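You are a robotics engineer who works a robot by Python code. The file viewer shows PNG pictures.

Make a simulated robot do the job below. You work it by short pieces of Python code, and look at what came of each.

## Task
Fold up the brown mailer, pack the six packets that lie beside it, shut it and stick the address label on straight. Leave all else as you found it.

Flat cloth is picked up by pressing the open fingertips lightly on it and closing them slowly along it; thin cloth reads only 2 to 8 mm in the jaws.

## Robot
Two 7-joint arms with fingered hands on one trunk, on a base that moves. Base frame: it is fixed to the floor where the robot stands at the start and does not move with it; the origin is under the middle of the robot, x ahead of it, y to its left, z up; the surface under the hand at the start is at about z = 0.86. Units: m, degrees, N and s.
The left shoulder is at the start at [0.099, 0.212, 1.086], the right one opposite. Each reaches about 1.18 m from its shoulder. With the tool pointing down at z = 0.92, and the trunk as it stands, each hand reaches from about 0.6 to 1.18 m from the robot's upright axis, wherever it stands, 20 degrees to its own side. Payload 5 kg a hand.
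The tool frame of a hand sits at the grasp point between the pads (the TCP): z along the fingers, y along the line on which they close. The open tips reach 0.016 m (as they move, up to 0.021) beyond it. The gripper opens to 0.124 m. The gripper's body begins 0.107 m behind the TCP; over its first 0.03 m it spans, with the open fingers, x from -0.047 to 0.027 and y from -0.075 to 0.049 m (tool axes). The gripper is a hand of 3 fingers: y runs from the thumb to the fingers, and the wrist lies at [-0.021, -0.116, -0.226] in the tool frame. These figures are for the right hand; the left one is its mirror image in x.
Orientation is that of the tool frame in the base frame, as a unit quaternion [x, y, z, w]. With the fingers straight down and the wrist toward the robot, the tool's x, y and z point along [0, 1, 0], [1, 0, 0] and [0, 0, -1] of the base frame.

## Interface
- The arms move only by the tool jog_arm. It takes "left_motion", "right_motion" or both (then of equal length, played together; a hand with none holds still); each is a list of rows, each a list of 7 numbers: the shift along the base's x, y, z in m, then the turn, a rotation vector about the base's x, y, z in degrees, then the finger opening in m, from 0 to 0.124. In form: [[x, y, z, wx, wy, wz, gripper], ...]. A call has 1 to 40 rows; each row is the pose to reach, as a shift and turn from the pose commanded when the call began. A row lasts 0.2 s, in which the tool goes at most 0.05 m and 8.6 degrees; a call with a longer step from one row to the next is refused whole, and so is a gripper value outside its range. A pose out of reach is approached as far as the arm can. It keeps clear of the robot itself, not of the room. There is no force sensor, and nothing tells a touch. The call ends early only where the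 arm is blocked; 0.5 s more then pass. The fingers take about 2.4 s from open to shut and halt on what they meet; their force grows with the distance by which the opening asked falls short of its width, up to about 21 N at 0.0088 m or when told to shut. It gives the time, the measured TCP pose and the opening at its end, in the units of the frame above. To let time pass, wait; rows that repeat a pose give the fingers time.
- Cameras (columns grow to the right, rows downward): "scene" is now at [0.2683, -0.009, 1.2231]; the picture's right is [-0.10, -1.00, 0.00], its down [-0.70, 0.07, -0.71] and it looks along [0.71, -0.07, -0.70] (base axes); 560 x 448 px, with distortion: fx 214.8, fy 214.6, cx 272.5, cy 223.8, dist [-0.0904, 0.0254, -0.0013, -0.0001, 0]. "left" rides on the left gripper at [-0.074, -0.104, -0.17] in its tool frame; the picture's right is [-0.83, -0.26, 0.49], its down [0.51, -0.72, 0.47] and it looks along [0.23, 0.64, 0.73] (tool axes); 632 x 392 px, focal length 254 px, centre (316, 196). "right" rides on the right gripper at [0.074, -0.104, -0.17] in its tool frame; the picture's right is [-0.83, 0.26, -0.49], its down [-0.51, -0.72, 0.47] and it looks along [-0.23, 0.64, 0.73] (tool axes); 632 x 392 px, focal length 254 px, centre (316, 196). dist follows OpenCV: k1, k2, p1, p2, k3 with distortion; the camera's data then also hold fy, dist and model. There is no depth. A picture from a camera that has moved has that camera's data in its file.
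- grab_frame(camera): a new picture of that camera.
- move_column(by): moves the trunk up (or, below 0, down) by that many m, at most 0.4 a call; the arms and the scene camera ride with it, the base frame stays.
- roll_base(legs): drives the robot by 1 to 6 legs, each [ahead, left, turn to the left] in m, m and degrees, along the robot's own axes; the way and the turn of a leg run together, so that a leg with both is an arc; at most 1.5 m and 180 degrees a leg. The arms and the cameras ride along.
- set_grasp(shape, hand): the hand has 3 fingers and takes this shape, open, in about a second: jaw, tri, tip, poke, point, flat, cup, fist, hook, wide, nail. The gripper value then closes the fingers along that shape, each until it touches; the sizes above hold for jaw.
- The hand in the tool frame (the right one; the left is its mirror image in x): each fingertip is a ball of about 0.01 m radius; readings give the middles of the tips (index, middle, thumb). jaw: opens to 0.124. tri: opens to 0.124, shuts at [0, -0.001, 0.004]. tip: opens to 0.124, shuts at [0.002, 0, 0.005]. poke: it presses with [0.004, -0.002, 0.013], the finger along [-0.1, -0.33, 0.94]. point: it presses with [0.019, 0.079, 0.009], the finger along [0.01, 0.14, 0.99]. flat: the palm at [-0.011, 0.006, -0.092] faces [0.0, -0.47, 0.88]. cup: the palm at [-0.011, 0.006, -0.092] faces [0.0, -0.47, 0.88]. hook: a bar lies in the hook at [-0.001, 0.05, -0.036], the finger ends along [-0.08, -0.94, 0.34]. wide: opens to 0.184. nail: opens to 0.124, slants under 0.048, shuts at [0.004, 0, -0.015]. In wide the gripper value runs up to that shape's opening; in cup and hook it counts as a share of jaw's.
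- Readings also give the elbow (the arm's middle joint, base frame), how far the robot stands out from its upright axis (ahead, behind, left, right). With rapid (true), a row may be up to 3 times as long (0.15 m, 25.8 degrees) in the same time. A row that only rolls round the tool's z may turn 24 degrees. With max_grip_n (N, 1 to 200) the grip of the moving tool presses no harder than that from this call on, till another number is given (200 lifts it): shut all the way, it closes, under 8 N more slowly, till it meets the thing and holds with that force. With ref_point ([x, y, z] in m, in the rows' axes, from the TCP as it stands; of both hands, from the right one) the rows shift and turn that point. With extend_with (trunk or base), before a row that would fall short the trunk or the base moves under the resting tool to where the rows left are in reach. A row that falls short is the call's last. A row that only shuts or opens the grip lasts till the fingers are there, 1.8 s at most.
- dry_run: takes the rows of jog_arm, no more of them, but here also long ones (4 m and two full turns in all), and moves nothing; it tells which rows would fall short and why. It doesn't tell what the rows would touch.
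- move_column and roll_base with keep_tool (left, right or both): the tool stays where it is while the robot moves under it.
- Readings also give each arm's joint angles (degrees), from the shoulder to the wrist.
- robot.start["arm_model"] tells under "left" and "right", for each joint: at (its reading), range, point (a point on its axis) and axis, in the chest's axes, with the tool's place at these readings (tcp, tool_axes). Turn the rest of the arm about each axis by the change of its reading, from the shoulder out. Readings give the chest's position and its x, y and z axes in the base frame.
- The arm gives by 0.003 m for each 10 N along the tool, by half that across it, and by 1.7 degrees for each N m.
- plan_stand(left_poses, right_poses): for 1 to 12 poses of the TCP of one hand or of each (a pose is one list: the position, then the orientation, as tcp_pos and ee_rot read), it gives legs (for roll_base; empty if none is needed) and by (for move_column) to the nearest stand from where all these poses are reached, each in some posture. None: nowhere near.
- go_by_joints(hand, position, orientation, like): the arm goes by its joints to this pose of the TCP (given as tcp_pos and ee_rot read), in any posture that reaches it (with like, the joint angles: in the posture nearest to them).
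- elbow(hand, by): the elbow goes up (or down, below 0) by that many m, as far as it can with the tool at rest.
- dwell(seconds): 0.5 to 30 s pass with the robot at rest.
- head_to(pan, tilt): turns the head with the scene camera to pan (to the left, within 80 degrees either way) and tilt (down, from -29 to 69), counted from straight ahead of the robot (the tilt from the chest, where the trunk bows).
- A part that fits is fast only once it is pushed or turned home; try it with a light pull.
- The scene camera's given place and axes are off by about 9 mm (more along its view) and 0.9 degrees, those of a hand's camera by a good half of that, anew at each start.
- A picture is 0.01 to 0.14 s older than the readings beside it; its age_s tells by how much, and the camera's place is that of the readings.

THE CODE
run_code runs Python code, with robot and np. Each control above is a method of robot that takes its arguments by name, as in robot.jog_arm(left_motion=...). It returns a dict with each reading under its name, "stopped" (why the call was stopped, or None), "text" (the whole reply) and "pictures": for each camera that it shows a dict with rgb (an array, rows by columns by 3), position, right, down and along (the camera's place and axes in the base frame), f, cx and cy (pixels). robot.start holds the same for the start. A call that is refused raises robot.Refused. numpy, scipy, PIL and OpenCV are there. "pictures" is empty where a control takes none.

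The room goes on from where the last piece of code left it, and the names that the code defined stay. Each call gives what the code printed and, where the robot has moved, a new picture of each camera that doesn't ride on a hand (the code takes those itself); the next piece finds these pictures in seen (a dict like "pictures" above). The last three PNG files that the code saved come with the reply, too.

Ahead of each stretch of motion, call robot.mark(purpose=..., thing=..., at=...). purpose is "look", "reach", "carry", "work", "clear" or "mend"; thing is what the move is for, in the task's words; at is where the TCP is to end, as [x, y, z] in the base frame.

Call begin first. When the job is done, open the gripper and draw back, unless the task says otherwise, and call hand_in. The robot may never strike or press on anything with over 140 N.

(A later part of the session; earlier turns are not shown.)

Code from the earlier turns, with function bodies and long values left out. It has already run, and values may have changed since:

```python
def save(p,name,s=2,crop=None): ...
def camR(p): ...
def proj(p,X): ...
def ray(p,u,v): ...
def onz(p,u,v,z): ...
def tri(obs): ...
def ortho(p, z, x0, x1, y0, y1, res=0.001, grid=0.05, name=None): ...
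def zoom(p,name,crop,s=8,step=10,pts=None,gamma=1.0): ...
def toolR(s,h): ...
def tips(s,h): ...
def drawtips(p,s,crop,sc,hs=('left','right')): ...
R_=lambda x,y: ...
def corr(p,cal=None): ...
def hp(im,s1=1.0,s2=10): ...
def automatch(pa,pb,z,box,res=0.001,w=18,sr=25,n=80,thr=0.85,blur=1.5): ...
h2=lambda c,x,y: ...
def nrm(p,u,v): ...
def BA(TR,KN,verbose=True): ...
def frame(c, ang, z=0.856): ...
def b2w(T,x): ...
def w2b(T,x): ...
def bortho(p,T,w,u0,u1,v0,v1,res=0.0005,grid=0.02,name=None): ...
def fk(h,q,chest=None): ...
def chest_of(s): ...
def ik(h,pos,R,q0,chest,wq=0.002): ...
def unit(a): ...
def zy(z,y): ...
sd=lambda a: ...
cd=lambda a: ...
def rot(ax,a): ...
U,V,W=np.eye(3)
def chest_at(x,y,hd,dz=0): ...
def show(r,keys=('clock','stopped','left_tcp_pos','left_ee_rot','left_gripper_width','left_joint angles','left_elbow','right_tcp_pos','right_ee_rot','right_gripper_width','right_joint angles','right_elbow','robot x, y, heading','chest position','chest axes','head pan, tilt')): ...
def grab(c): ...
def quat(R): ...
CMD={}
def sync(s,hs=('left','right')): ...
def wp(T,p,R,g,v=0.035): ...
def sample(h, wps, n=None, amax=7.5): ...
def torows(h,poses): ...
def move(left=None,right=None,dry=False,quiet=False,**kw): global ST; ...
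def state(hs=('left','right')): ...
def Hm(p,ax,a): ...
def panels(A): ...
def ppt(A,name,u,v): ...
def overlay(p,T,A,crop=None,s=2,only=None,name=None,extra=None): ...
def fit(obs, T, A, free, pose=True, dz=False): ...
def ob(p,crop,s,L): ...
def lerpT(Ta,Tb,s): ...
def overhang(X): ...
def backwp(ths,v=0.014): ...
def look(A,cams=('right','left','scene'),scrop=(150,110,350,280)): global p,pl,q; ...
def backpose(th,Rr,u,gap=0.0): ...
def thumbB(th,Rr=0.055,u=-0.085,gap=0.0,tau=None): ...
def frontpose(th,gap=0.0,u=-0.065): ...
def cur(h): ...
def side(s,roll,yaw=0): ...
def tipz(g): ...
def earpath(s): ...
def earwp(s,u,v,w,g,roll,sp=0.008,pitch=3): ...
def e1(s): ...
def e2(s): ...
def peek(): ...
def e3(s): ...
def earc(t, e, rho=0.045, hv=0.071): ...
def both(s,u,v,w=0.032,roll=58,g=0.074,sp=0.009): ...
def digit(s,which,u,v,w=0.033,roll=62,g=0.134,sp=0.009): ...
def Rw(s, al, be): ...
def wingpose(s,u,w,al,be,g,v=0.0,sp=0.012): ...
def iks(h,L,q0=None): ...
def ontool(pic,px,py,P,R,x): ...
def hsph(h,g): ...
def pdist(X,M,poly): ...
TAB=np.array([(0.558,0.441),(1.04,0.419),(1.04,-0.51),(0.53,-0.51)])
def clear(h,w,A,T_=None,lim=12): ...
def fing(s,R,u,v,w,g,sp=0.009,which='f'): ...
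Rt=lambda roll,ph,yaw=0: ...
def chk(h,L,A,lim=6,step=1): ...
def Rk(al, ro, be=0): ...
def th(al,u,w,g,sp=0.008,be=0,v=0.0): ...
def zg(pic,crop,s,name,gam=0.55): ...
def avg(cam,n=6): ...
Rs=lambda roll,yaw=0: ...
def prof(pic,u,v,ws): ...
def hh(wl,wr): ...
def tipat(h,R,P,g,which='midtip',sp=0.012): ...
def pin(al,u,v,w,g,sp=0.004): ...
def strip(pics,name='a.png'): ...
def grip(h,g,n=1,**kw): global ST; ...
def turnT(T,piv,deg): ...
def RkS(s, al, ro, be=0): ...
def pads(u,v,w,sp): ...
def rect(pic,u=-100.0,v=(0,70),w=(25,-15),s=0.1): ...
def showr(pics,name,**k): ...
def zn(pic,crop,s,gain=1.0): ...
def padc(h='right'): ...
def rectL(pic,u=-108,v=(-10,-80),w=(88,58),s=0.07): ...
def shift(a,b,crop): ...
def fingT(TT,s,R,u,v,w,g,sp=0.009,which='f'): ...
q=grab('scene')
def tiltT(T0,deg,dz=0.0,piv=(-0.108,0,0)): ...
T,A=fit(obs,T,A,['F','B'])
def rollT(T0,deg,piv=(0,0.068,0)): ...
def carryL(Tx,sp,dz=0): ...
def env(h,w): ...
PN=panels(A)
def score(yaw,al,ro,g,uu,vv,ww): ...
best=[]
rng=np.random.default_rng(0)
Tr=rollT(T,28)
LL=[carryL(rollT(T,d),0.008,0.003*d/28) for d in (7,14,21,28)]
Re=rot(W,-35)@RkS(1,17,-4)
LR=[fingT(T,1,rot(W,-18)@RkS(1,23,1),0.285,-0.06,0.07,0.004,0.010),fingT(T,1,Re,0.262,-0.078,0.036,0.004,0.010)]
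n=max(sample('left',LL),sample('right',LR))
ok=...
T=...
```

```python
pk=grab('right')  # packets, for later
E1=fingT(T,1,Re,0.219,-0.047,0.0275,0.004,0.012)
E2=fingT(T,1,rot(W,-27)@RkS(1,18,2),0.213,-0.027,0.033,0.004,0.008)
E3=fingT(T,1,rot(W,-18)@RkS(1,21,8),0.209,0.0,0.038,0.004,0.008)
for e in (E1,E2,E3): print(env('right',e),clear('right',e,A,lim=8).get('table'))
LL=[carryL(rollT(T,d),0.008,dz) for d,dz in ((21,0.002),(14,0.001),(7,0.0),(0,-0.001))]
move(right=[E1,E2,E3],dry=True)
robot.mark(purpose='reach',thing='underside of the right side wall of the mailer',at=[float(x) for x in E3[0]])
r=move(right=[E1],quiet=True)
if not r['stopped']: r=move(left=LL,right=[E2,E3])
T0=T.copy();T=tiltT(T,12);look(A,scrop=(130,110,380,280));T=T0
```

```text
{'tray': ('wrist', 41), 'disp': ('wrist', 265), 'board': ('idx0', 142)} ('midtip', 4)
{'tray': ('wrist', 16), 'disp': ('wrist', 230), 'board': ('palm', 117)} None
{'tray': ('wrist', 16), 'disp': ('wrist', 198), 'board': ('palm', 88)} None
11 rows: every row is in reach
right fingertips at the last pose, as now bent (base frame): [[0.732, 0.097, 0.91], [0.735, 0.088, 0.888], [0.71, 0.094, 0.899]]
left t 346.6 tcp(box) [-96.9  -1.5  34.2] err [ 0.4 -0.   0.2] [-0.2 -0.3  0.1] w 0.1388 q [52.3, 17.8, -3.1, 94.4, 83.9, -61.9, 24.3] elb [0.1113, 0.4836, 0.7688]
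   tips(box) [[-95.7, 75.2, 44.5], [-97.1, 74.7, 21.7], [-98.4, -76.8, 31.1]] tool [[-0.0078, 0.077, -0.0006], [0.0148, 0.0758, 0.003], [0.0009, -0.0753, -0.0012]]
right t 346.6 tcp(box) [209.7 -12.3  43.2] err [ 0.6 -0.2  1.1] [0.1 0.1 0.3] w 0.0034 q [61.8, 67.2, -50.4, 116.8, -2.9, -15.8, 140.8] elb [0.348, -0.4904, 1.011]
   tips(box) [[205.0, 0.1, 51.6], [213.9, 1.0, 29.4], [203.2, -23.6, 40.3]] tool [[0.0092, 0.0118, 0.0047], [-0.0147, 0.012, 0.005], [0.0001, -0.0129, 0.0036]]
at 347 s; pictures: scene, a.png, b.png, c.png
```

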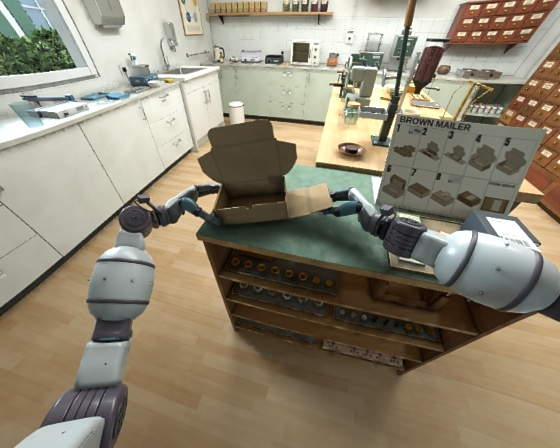

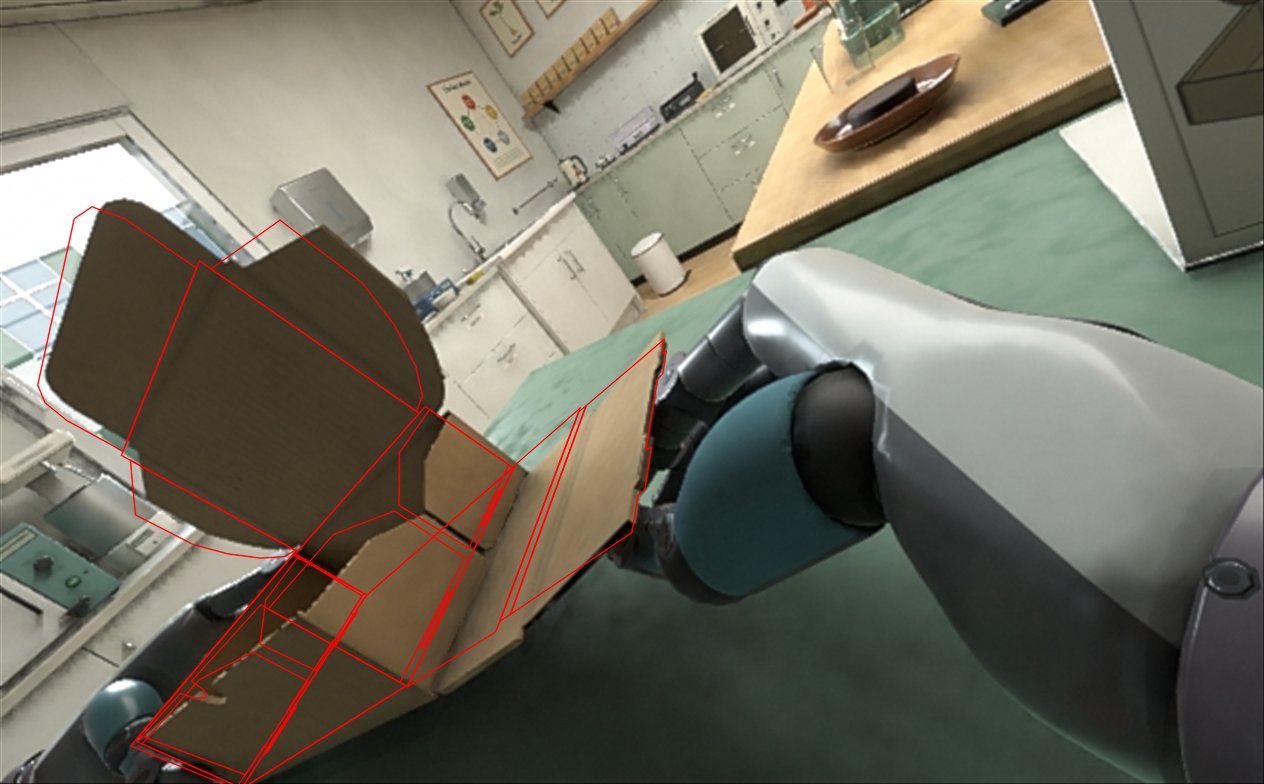

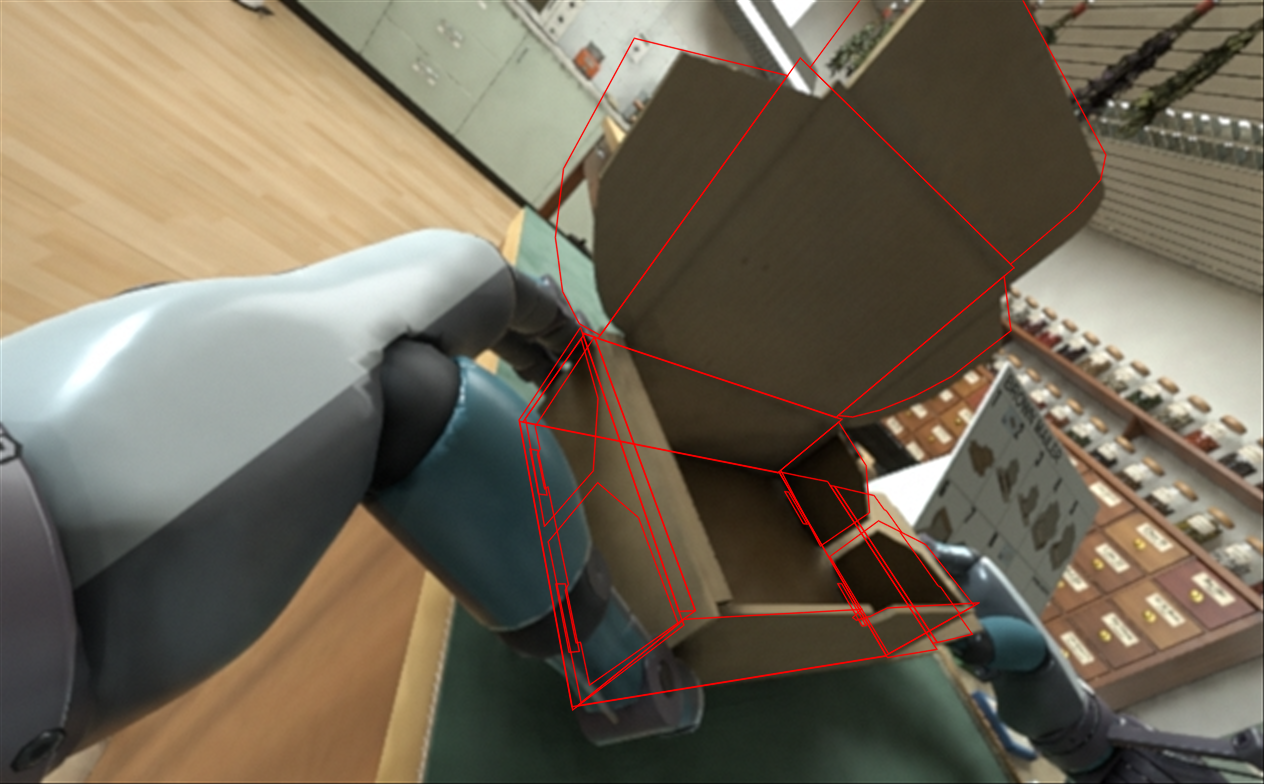

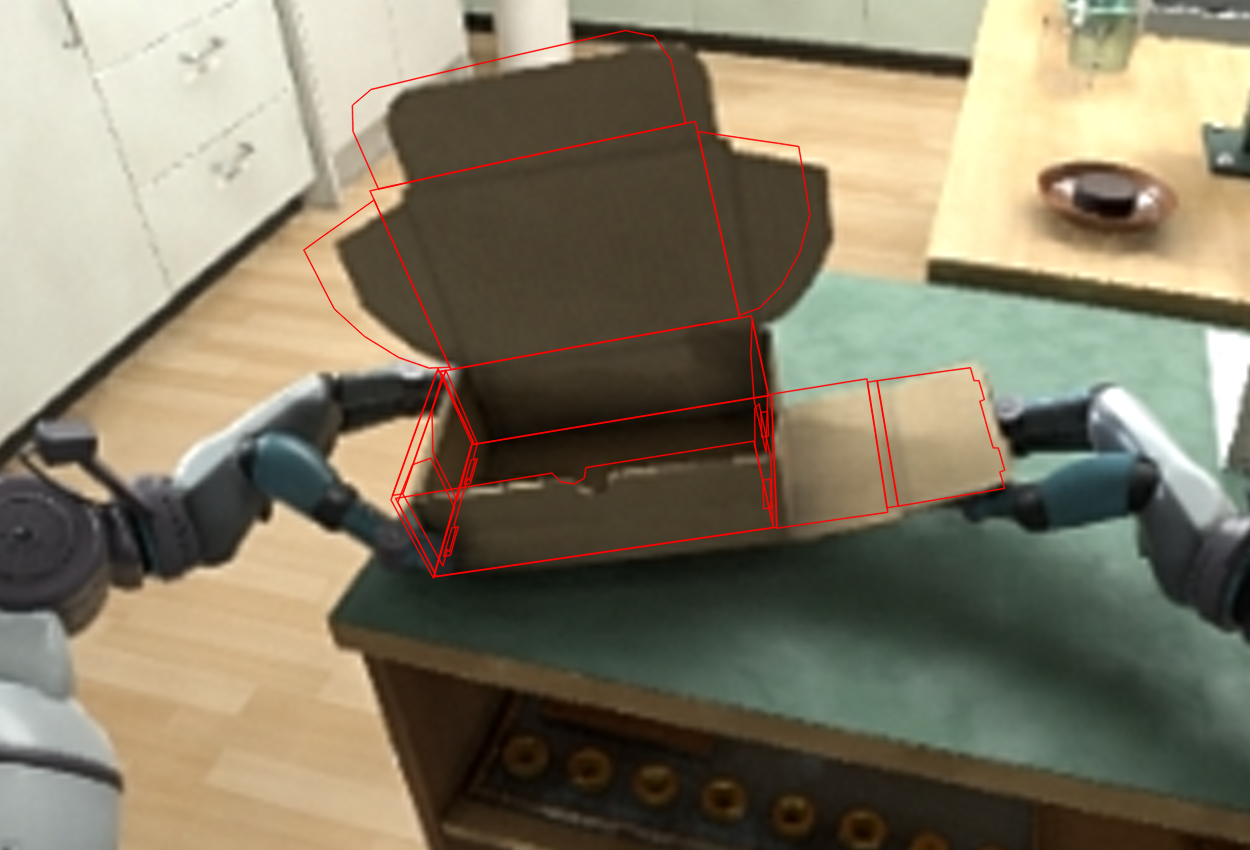

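```python
Tt=tiltT(T@np.array([[1,0,0,0.005],[0,1,0,0],[0,0,1,0],[0,0,0,1.]]),8.3)
A1=dict(A,oR=10,F=86,B=87)
overlay(q,Tt,dict(A,oR=10),(130,110,380,280),5,name='c.png')
cl,Rl=cur('left')
Rf=RkS(-1,68,15)
LL=[wp(T,cl+[-0.006,0,0.0],Rl,0.172,0.0015),wp(T,(-0.152,0.0,0.036),Rt(62,-2),0.168,0.015),wp(T,(-0.175,-0.05,0.05),RkS(-1,33,3),0.12,0.022),wp(T,(-0.16,-0.06,0.112),RkS(-1,44,8),0.06,0.025),
    wp(T,(-0.07,-0.03,0.13),RkS(-1,58,13),0.02,0.025),wp(T,(-0.005,-0.008,0.085),Rf,0.02,0.02)]
n=sample('left',LL);print(n)
for i,w in enumerate(sample('left',LL,n)):
    c=clear('left',w,A1,T_=Tt,lim=8)
    if c: print(i,(w2b(T,w[0])*1000).round(),round(w[2],3),c)
for ww in (0.05,0.035,0.02): print(ww,clear('left',wp(T,(0.002,-0.006,ww),Rf,0.02),dict(A1,oR=30),lim=15))
move(left=LL+[wp(T,(0.002,-0.006,0.02),Rf,0.02)],dry=True);iks('left',LL)
```

```text
26
0 [-99.  -1.  34.] 0.139 {'F': ('th2', -1), 'B': ('idxtip', -4), 'eFL': ('th2', -1), 'eBL': ('idx2', -3), 'oL': ('idx2', -2), 'iL': ('idx2', 3)}
1 [-100.   -1.   34.] 0.149 {'F': ('th2', 5), 'B': ('idx2', 1), 'eFL': ('th2', 5), 'eBL': ('idx2', 1), 'oL': ('idx2', 3), 'iL': ('idxtip', 8)}
2 [-102.   -1.   34.] 0.16 {'B': ('idxtip', 7), 'eBL': ('idxtip', 7), 'oL': ('idx2', 8)}
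0.05 {}
0.035 {'base': ('midtip', 15), 'table': ('midtip', 14)}
0.02 {'base': ('midtip', 0), 'F': ('th1', 12), 'table': ('midtip', -1)}
27 rows: every row is in reach
left fingertips at the last pose, as now bent (base frame): [[0.761, 0.285, 0.891], [0.761, 0.305, 0.879], [0.611, 0.299, 0.873]]
[ 52.  18.  -3.  94.  84. -62.  24.] 0.0 0.0 elb [0.11 0.49 0.77] wrist(box) [-285.  -84.   51.]
[ 56.  25.  -5.  96.  77. -66.  26.] 0.0 0.0 elb [0.11 0.54 0.8 ] wrist(box) [-322.  -85.  100.]
[ 52.  30.  -3. 104.  77. -70.  27.] 0.0 0.0 elb [0.07 0.57 0.81] wrist(box) [-341. -132.  127.]
[ 59.  33.  -7. 110.  72. -75.  30.] 0.0 0.0 elb [0.09 0.6  0.84] wrist(box) [-313. -139.  215.]
[ 71.  28. -20. 110.  59. -81.  32.] 0.0 0.0 elb [0.18 0.58 0.87] wrist(box) [-200. -106.  263.]
[ 74.  23. -30. 108.  48. -82.  31.] 0.0 0.0 elb [0.22 0.55 0.88] wrist(box) [-112.  -82.  238.]
at 347 s; pictures: scene, c.png
```

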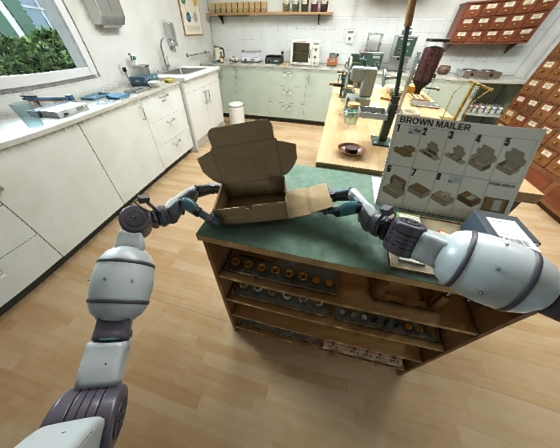

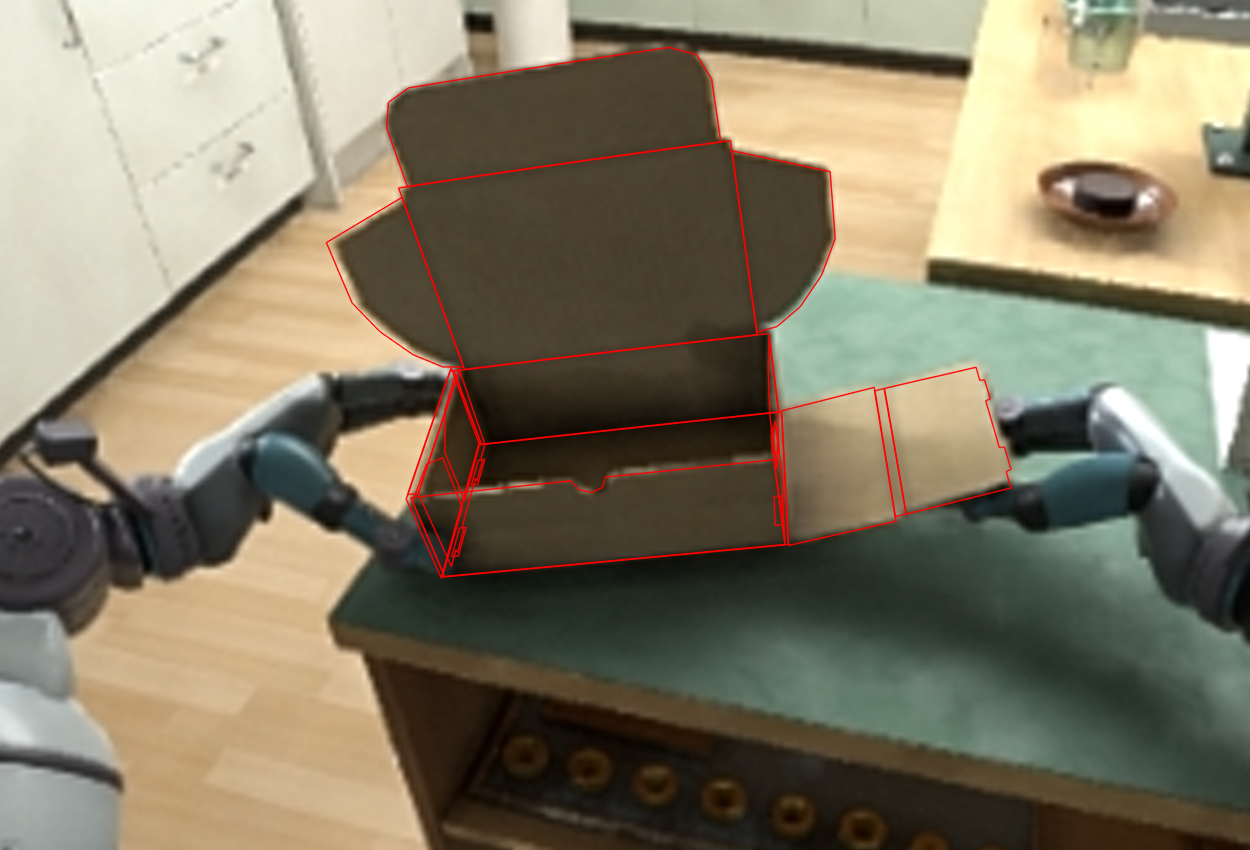

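```python
def lagged(h,L,n=None,g0=None,rate=0.008,delay=2):
    ws=sample(h,L,n or sample(h,L));g=CMD[h][2] if g0 is None else g0;gs=[g]*delay+[w[2] for w in ws];out=[]
    for i,w in enumerate(ws):
        g+=np.clip(gs[i]-g,-rate,rate);out.append((w[0],w[1],g))
    return out
LL=[wp(T,(-0.152,-0.002,0.036),Rt(62,-2),0.16,0.014),wp(T,(-0.175,-0.06,0.05),RkS(-1,33,3),0.08,0.016),wp(T,(-0.165,-0.075,0.112),RkS(-1,44,8),0.03,0.018),
    wp(T,(-0.075,-0.045,0.13),RkS(-1,58,13),0.02,0.022),wp(T,(-0.003,-0.008,0.085),Rf,0.02,0.018)]
bad=False
for i,w in enumerate(lagged('left',LL,g0=0.172)):
    c=clear('left',w,A1,T_=Tt,lim=9)
    if c: print(i,(w2b(T,w[0])*1000).round(),round(w[2],3),c);bad|=min(v[1] for v in c.values())<4
if not bad:
    robot.mark(purpose='reach',thing='floor of the mailer, to hold it down',at=[float(x) for x in b2w(T,np.array([0.002,-0.006,0.018]))])
    r=grip('left',0.172,1,max_grip_n=200)
    if r['left_gripper_width']<0.162: r=grip('left',0.172,2)
    r=move(left=LL)
    T0=T.copy();T=Tt;look(A1,scrop=(130,110,380,280));T=T0
```

```text
left t 348.4 tcp(box) [-97.   -1.6  34.1] err [ 0.3 -0.1  0.1] [-0.2 -0.2 -0. ] w 0.1722 q [52.4, 17.8, -3.2, 94.3, 83.9, -62.1, 24.2] elb [0.1078, 0.4831, 0.7705]
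   tips(box) [[-107.9, 93.1, 48.2], [-112.3, 94.5, 24.7], [-111.0, -97.3, 34.3]] tool [[-0.0082, 0.0951, -0.0134], [0.0158, 0.0957, -0.0124], [-0.0003, -0.0957, -0.0141]]
left t 354.1 tcp(box) [-1.6 -8.9 85.3] err [ 1.4 -0.9  0.3] [ 0.1  0.1 -0.4] w 0.0203 q [74.9, 24.4, -31.4, 107.7, 48.7, -80.8, 32.0] elb [0.2237, 0.5595, 0.8811]
   tips(box) [[13.8, 7.5, 85.9], [-8.6, 13.8, 77.2], [-5.5, -28.8, 80.4]] tool [[-0.0097, 0.0197, 0.0052], [0.0152, 0.0194, 0.0049], [-0.0001, -0.0206, 0.0031]]
at 354 s; pictures: scene, a.png, b.png, c.png
```

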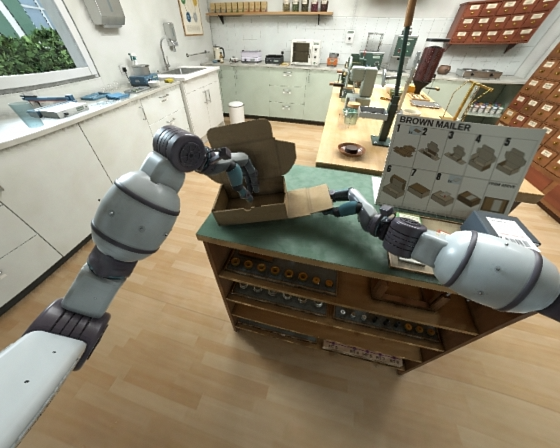

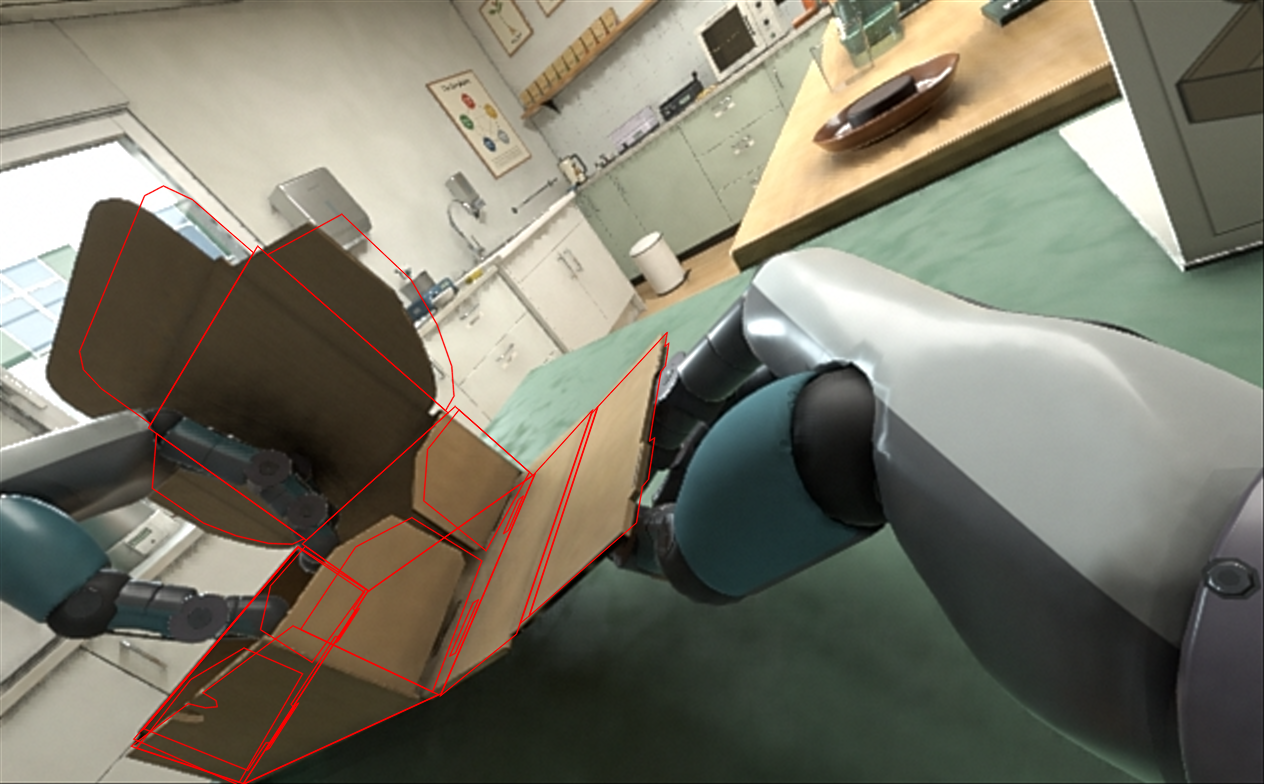

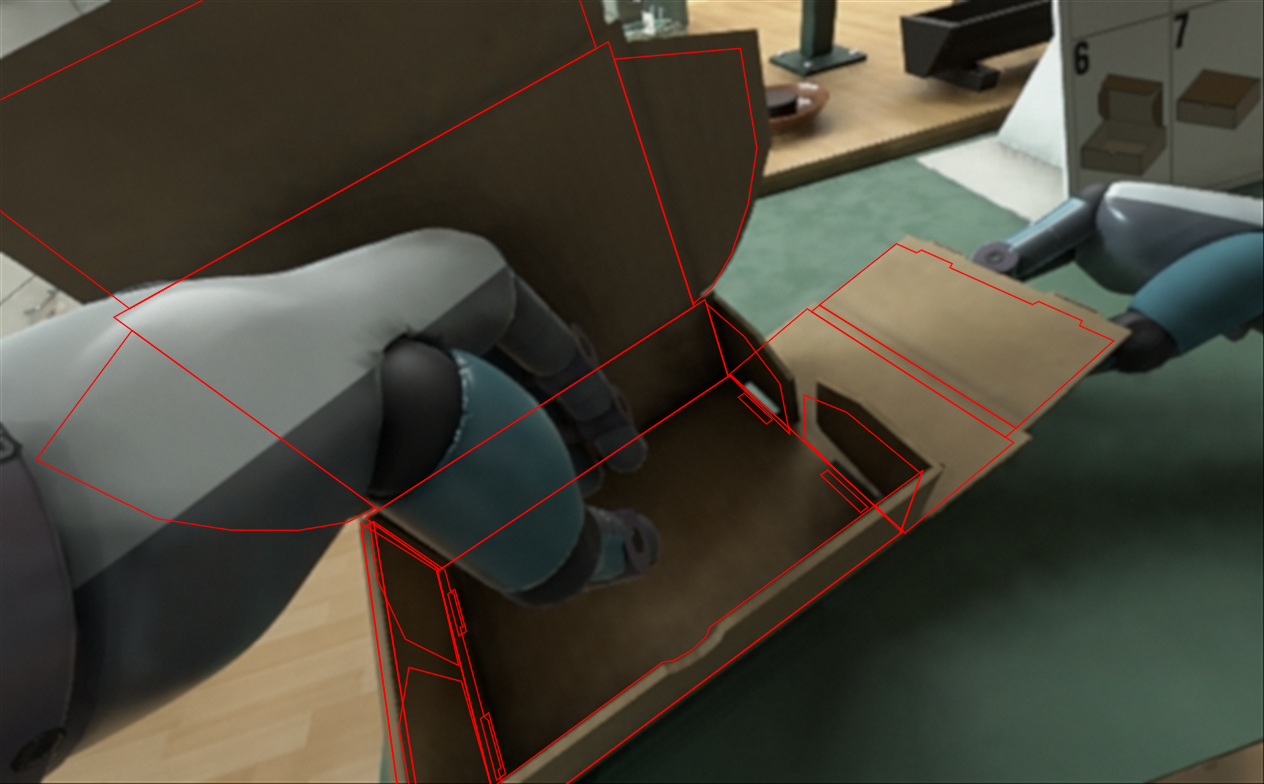

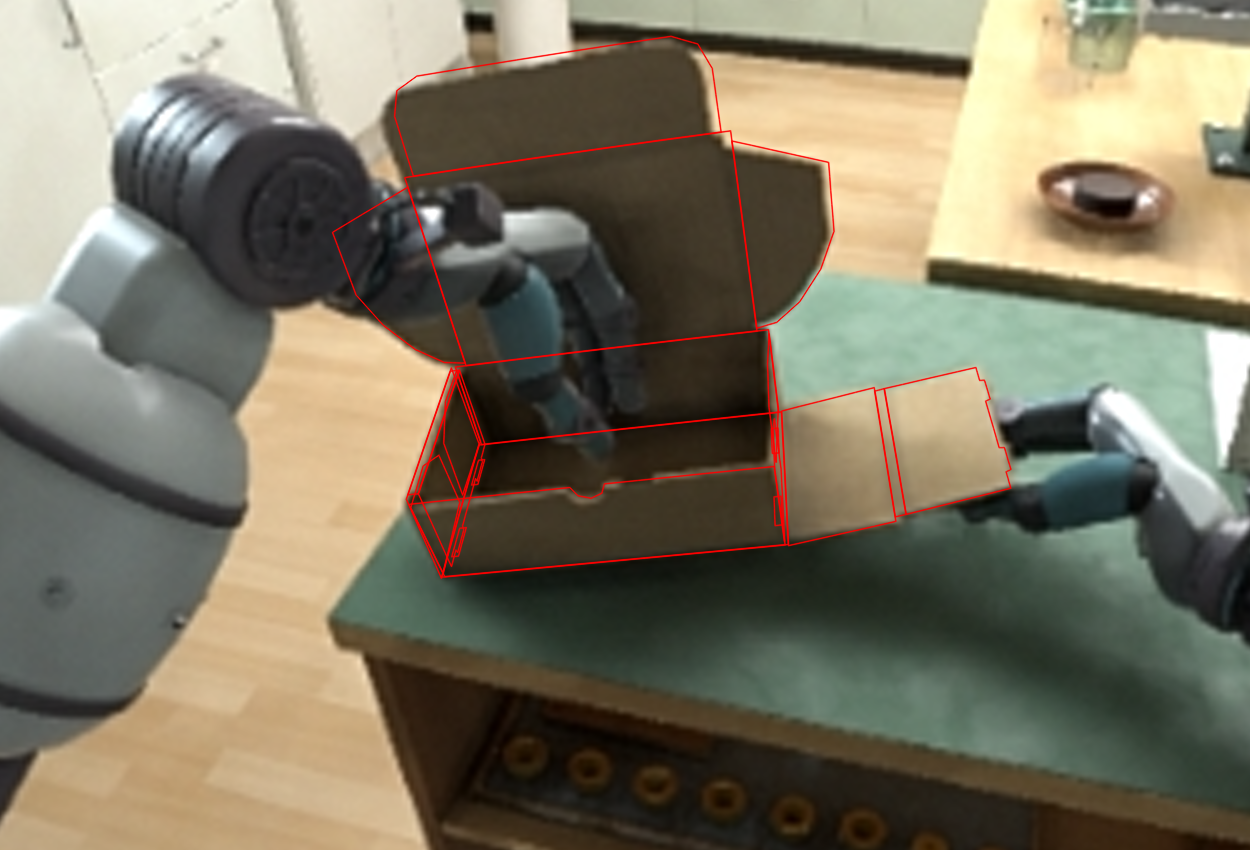

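```python
plA=avg('left',4)
T=T@np.array([[1,0,0,0.004],[0,1,0,0],[0,0,1,0],[0,0,0,1.]])
robot.mark(purpose='work',thing='floor of the mailer, held down',at=[float(x) for x in b2w(T,np.array([-0.002,-0.006,0.018]))])
r=move(left=[wp(T,(-0.002,-0.007,0.044),Rf,0.02,0.014),wp(T,(-0.002,-0.007,0.017),Rf,0.02,0.005)])
A.update(F=85,B=90,oR=32)
look(A,scrop=(130,110,380,280))
```

```text
left t 356.2 tcp(box) [-0.8 -7.8 22.7] err [ 1.2 -0.8  5.7] [ 0.7 -0.3 -0.3] w 0.0207 q [70.0, 24.4, -32.6, 106.2, 46.0, -75.0, 29.6] elb [0.1983, 0.5479, 0.8548]
   tips(box) [[14.7, 8.7, 23.6], [-7.6, 14.6, 15.4], [-4.6, -27.6, 17.6]] tool [[-0.0097, 0.0197, 0.0052], [0.0147, 0.0191, 0.0044], [-0.0001, -0.0206, 0.0031]]
at 356 s; pictures: scene, a.png, b.png, c.png
```

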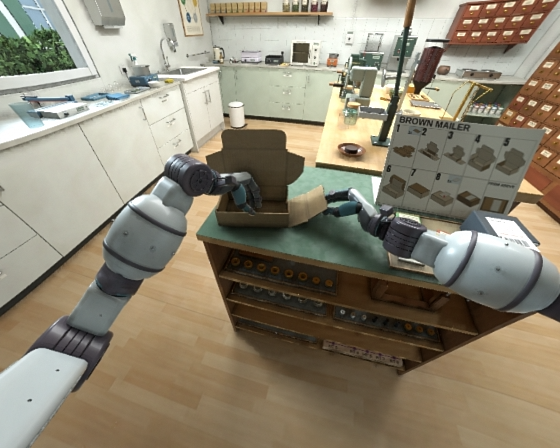

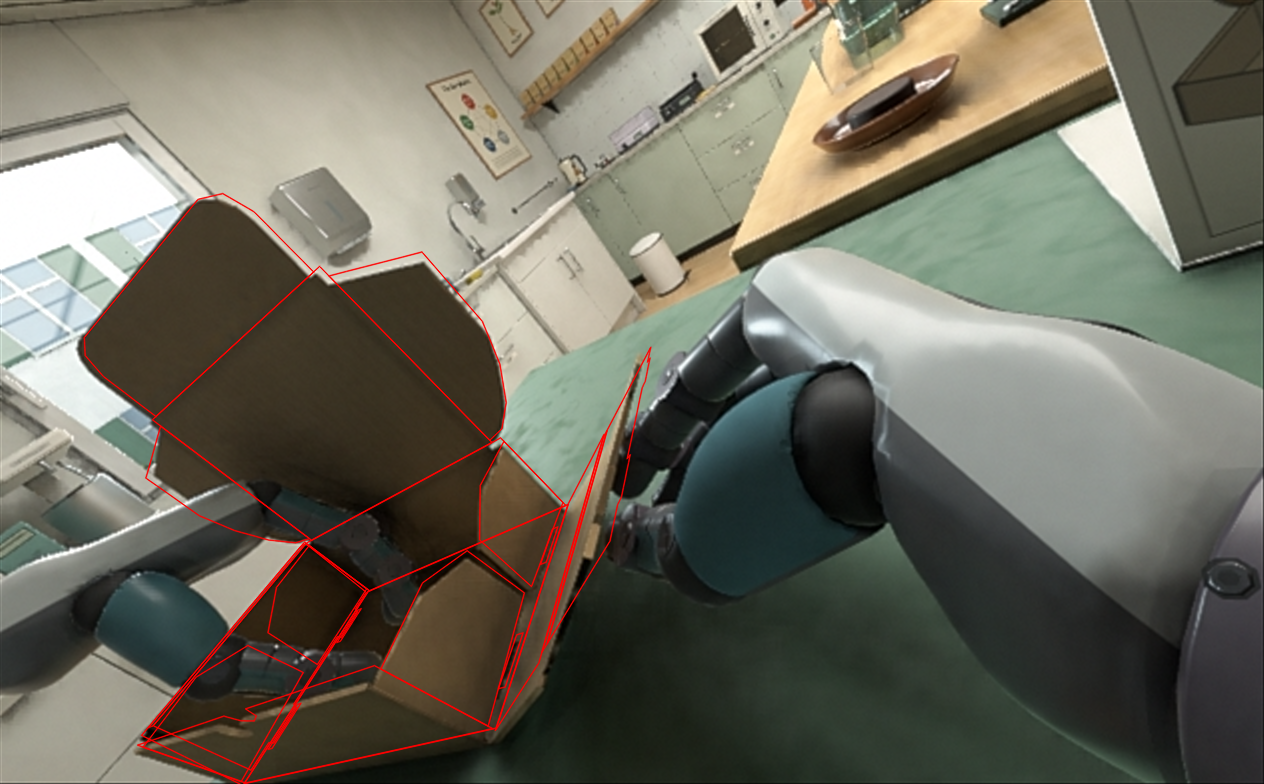

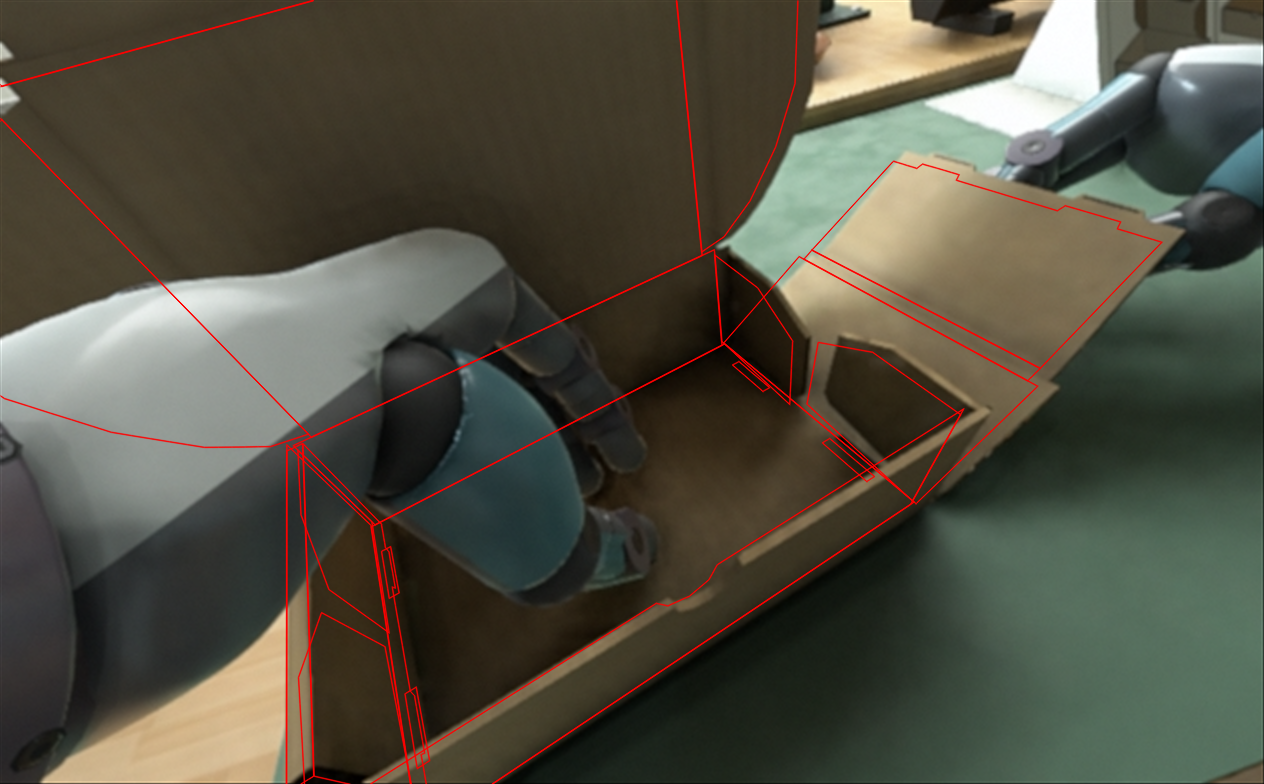

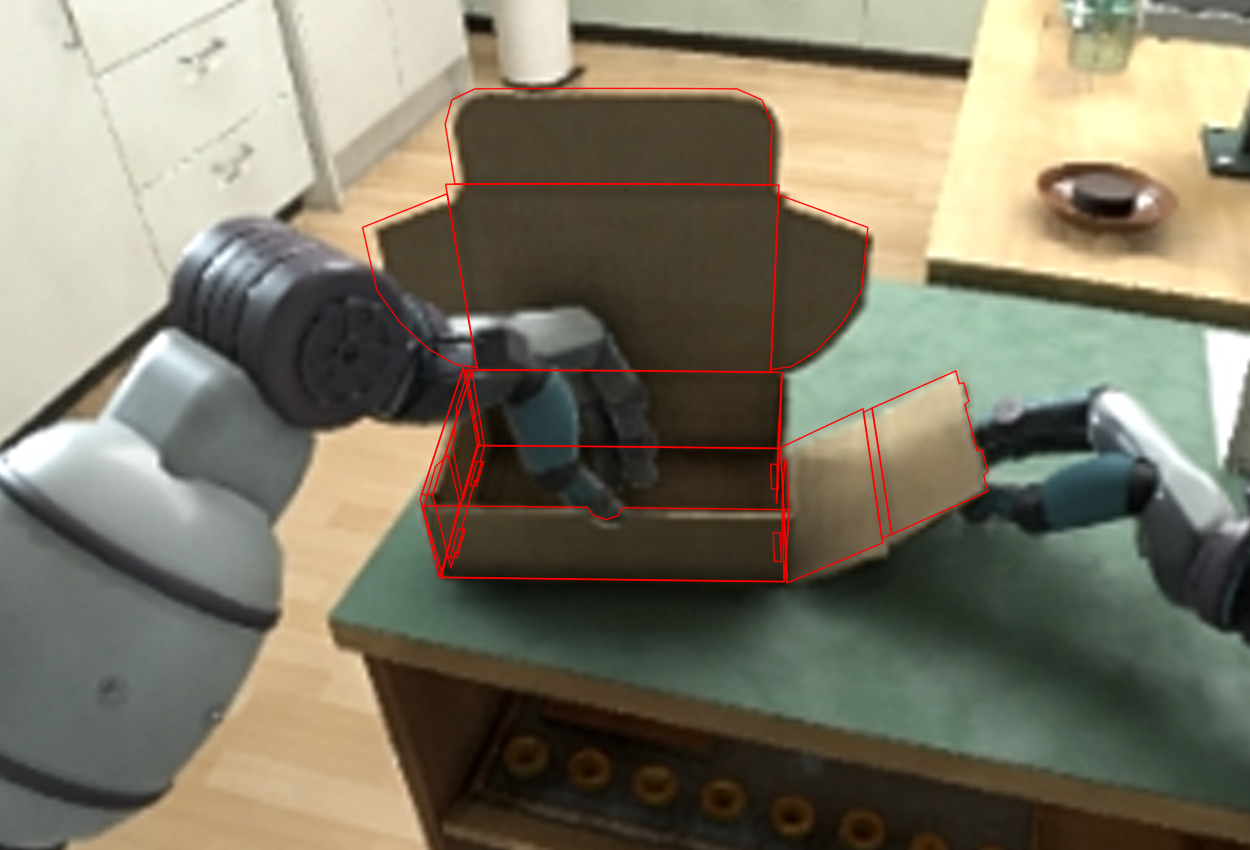

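```python
pa=avg('right',10);pla=avg('left',10)
zg(pa,(270,235,330,325),11,'a.png',0.7);zg(pla,(440,65,600,130),8,'b.png',0.8);zg(pla,(170,250,240,392),8,'c.png',0.5)
```

```text
at 356 s; pictures: a.png, b.png, c.png
```

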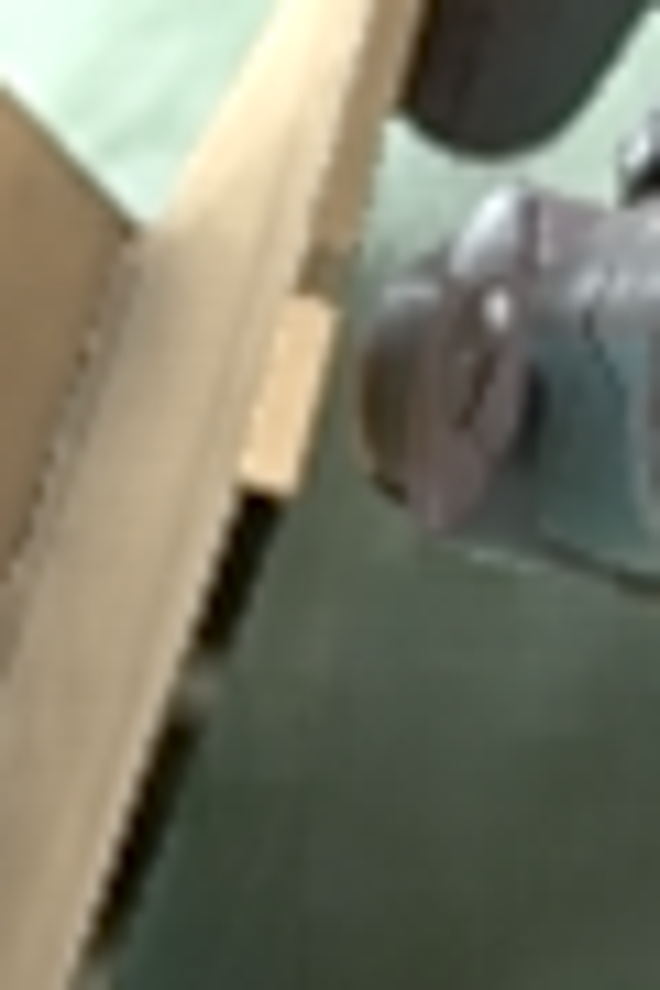

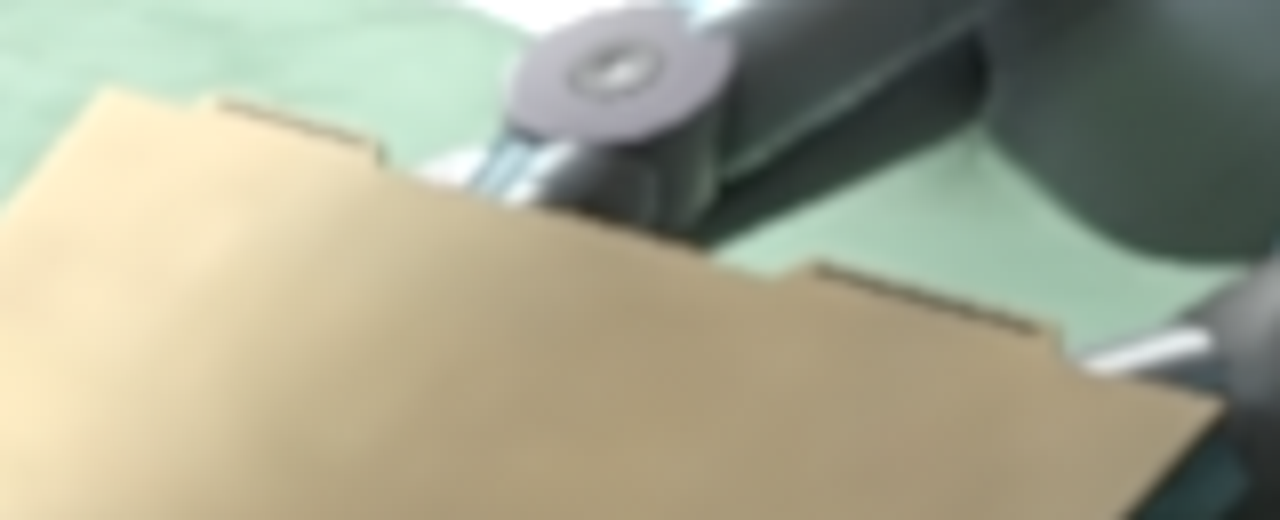

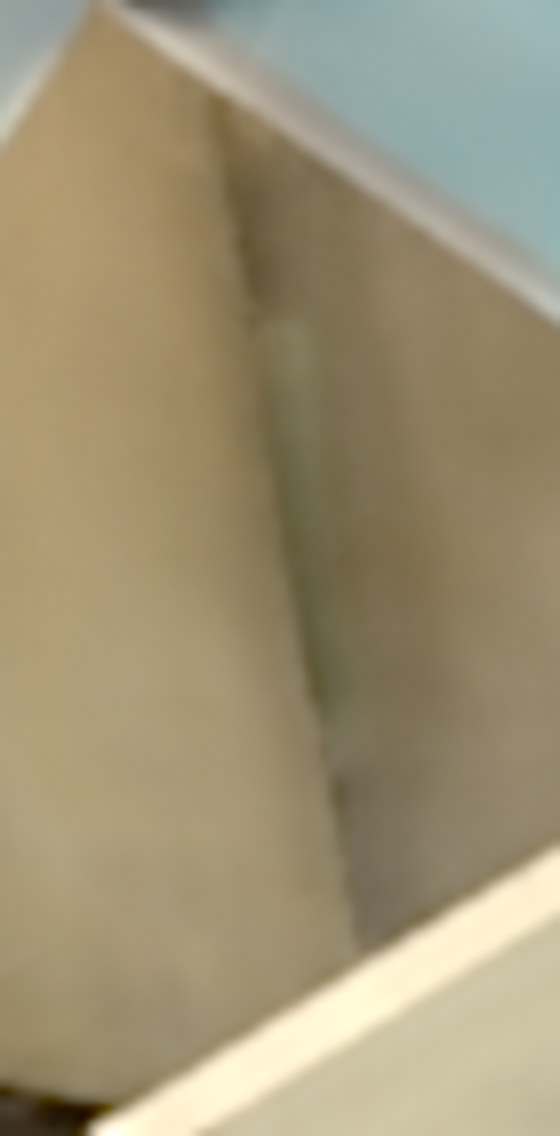

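```python
def fR(u,v,w,yaw,al,ro,g,sp=0.011): return fingT(T,1,rot(W,-yaw)@RkS(1,al,ro),u,v,w,g,sp)
P=[fR(0.192,0.004,0.062,14,25,22,0.015),fR(0.168,0.006,0.087,9,29,42,0.03),fR(0.134,0.007,0.104,4,31,66,0.045),fR(0.098,0.007,0.110,0,33,88,0.05),fR(0.078,0.007,0.104,0,38,90,0.05)]
for w,(o,s_) in zip(P,((48,0),(64,2),(82,5),(90,16),(90,28))):
    print(clear('right',w,dict(A,oR=o,sR=s_,iR=s_),lim=12),env('right',w),hh(CMD['left'],w))
move(right=P,dry=True);iks('right',P)
```

```text
{'iR': ('idxtip', -1)} {'tray': ('wrist', 27), 'disp': ('wrist', 190), 'board': ('palm', 99)} ('idx2', 'idxtip', 162)
{'iR': ('idxtip', -1)} {'tray': ('wrist', 33), 'disp': ('wrist', 189), 'board': ('palm', 99)} ('idx1', 'idxtip', 146)
{'iR': ('idxtip', 3)} {'tray': ('wrist', 28), 'disp': ('wrist', 205), 'board': ('wrist', 42)} ('idx1', 'midtip', 121)
{'iR': ('idxtip', 2)} {'tray': ('wrist', 47), 'disp': ('wrist', 247), 'board': ('wrist', -15)} ('idx0', 'midtip', 87)
{'eFR': ('thtip', 8), 'eBR': ('thtip', 8), 'oR': ('thtip', 3), 'sR': ('thtip', 10), 'iR': ('idxtip', 1)} {'tray': ('wrist', 73), 'disp': ('wrist', 271), 'board': ('wrist', 1)} ('idx0', 'midtip', 67)
14 rows: every row is in reach
right fingertips at the last pose, as now bent (base frame): [[0.706, 0.202, 0.946], [0.728, 0.207, 0.946], [0.717, 0.188, 0.927]]
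[ 66.  67. -53. 114.  -9.  -6. 134.] 0.0 0.0 elb [ 0.36 -0.49  1.02] wrist(box) [ 357. -125.   93.]
[ 68.  64. -50. 108. -16.  11. 123.] 0.0 0.0 elb [ 0.37 -0.47  1.01] wrist(box) [359. -93. 104.]
[ 70.  56. -47.  97. -21.  35. 107.] 0.0 0.0 elb [ 0.4  -0.42  0.97] wrist(box) [349. -39. 104.]
[ 77.  47. -48.  85. -26.  56.  93.] 0.0 0.0 elb [ 0.45 -0.35  0.96] wrist(box) [319.  20. 113.]
[ 81.  47. -52.  86. -31.  55.  96.] 0.0 0.0 elb [ 0.46 -0.35  0.97] wrist(box) [297.  24. 127.]
at 356 s; pictures: scene
```

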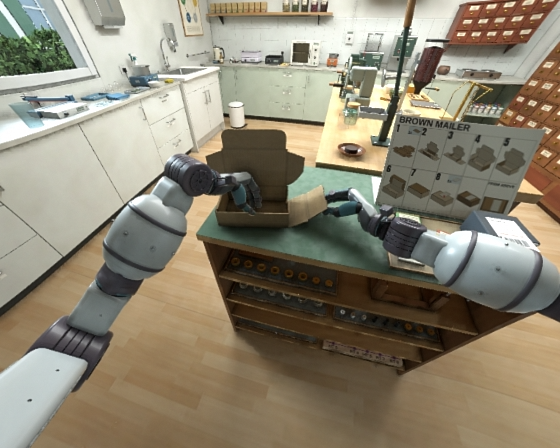

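```python
P=[fR(0.192,0.004,0.062,17,27,22,0.015),fR(0.168,0.006,0.087,16,33,42,0.03),fR(0.134,0.007,0.104,14,37,64,0.045),fR(0.098,0.007,0.110,11,40,84,0.05),fR(0.080,0.007,0.104,7,42,90,0.05)]
for w,(o,s_) in zip(P,((48,0),(64,2),(82,5),(90,16),(90,27))):
    print(clear('right',w,dict(A,oR=o,sR=s_,iR=s_),lim=8),env('right',w))
iks('right',P)
robot.mark(purpose='work',thing='right side wall of the mailer, folded up and rolled over',at=[float(x) for x in P[-1][0]])
r=move(right=P);state(['left'])
A.update(oR=90,sR=27,iR=27);look(A,scrop=(170,110,380,260))
```

```text
{'iR': ('idxtip', -1)} {'tray': ('wrist', 36), 'disp': ('wrist', 200), 'board': ('palm', 104)}
{'iR': ('idxtip', -2)} {'tray': ('wrist', 51), 'disp': ('wrist', 204), 'board': ('palm', 121)}
{'iR': ('idxtip', 1)} {'tray': ('wrist', 58), 'disp': ('wrist', 216), 'board': ('wrist', 94)}
{'iR': ('idxtip', 0)} {'tray': ('wrist', 75), 'disp': ('wrist', 245), 'board': ('wrist', 39)}
{'oR': ('thtip', 8), 'iR': ('idxtip', 0)} {'tray': ('wrist', 87), 'disp': ('wrist', 268), 'board': ('wrist', 19)}
[ 68.  68. -56. 116.  -6. -12. 132.] 0.0 0.0 elb [ 0.36 -0.49  1.03] wrist(box) [ 349. -134.   99.]
[ 74.  67. -59. 114. -15.  -2. 123.] 0.0 0.0 elb [ 0.38 -0.48  1.04] wrist(box) [ 344. -115.  118.]
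[ 76.  63. -57. 107. -23.  15. 112.] 0.0 0.0 elb [ 0.4  -0.45  1.02] wrist(box) [335. -79. 128.]
[ 81.  56. -57.  98. -28.  34. 101.] 0.0 0.0 elb [ 0.43 -0.41  1.01] wrist(box) [314. -30. 139.]
[ 84.  52. -59.  93. -31.  43.  98.] 0.0 0.0 elb [ 0.46 -0.38  1.01] wrist(box) [297.  -2. 142.]
right t 359.3 tcp(box) [108.2  -0.8  83.4] err [ 2.2 -0.6  1.6] [-0.  -0.1 -0.1] w 0.0496 q [83.7, 52.3, -57.4, 93.1, -31.6, 43.4, 98.9] elb [0.4549, -0.3808, 1.0015]
   tips(box) [[78.1, -4.9, 106.2], [84.0, 18.6, 104.9], [128.0, -3.3, 54.8]] tool [[0.0077, 0.0366, 0.0065], [-0.0163, 0.0337, 0.0052], [0.0, -0.0346, 0.0043]]
left t 359.3 tcp(box) [-1.  -7.8 24.3] err [ 1.  -0.8  7.3] [ 0.9  0.  -0.3] w 0.0203 q [70.1, 24.5, -32.6, 106.4, 45.8, -75.0, 29.7] elb [0.1946, 0.5519, 0.8514]
   tips(box) [[14.4, 8.6, 25.2], [-8.8, 14.6, 15.2], [-4.8, -27.6, 19.2]] tool [[-0.0097, 0.0197, 0.0052], [0.0162, 0.0187, 0.0058], [-0.0001, -0.0206, 0.0031]]
at 359 s; pictures: scene, a.png, b.png, c.png
```

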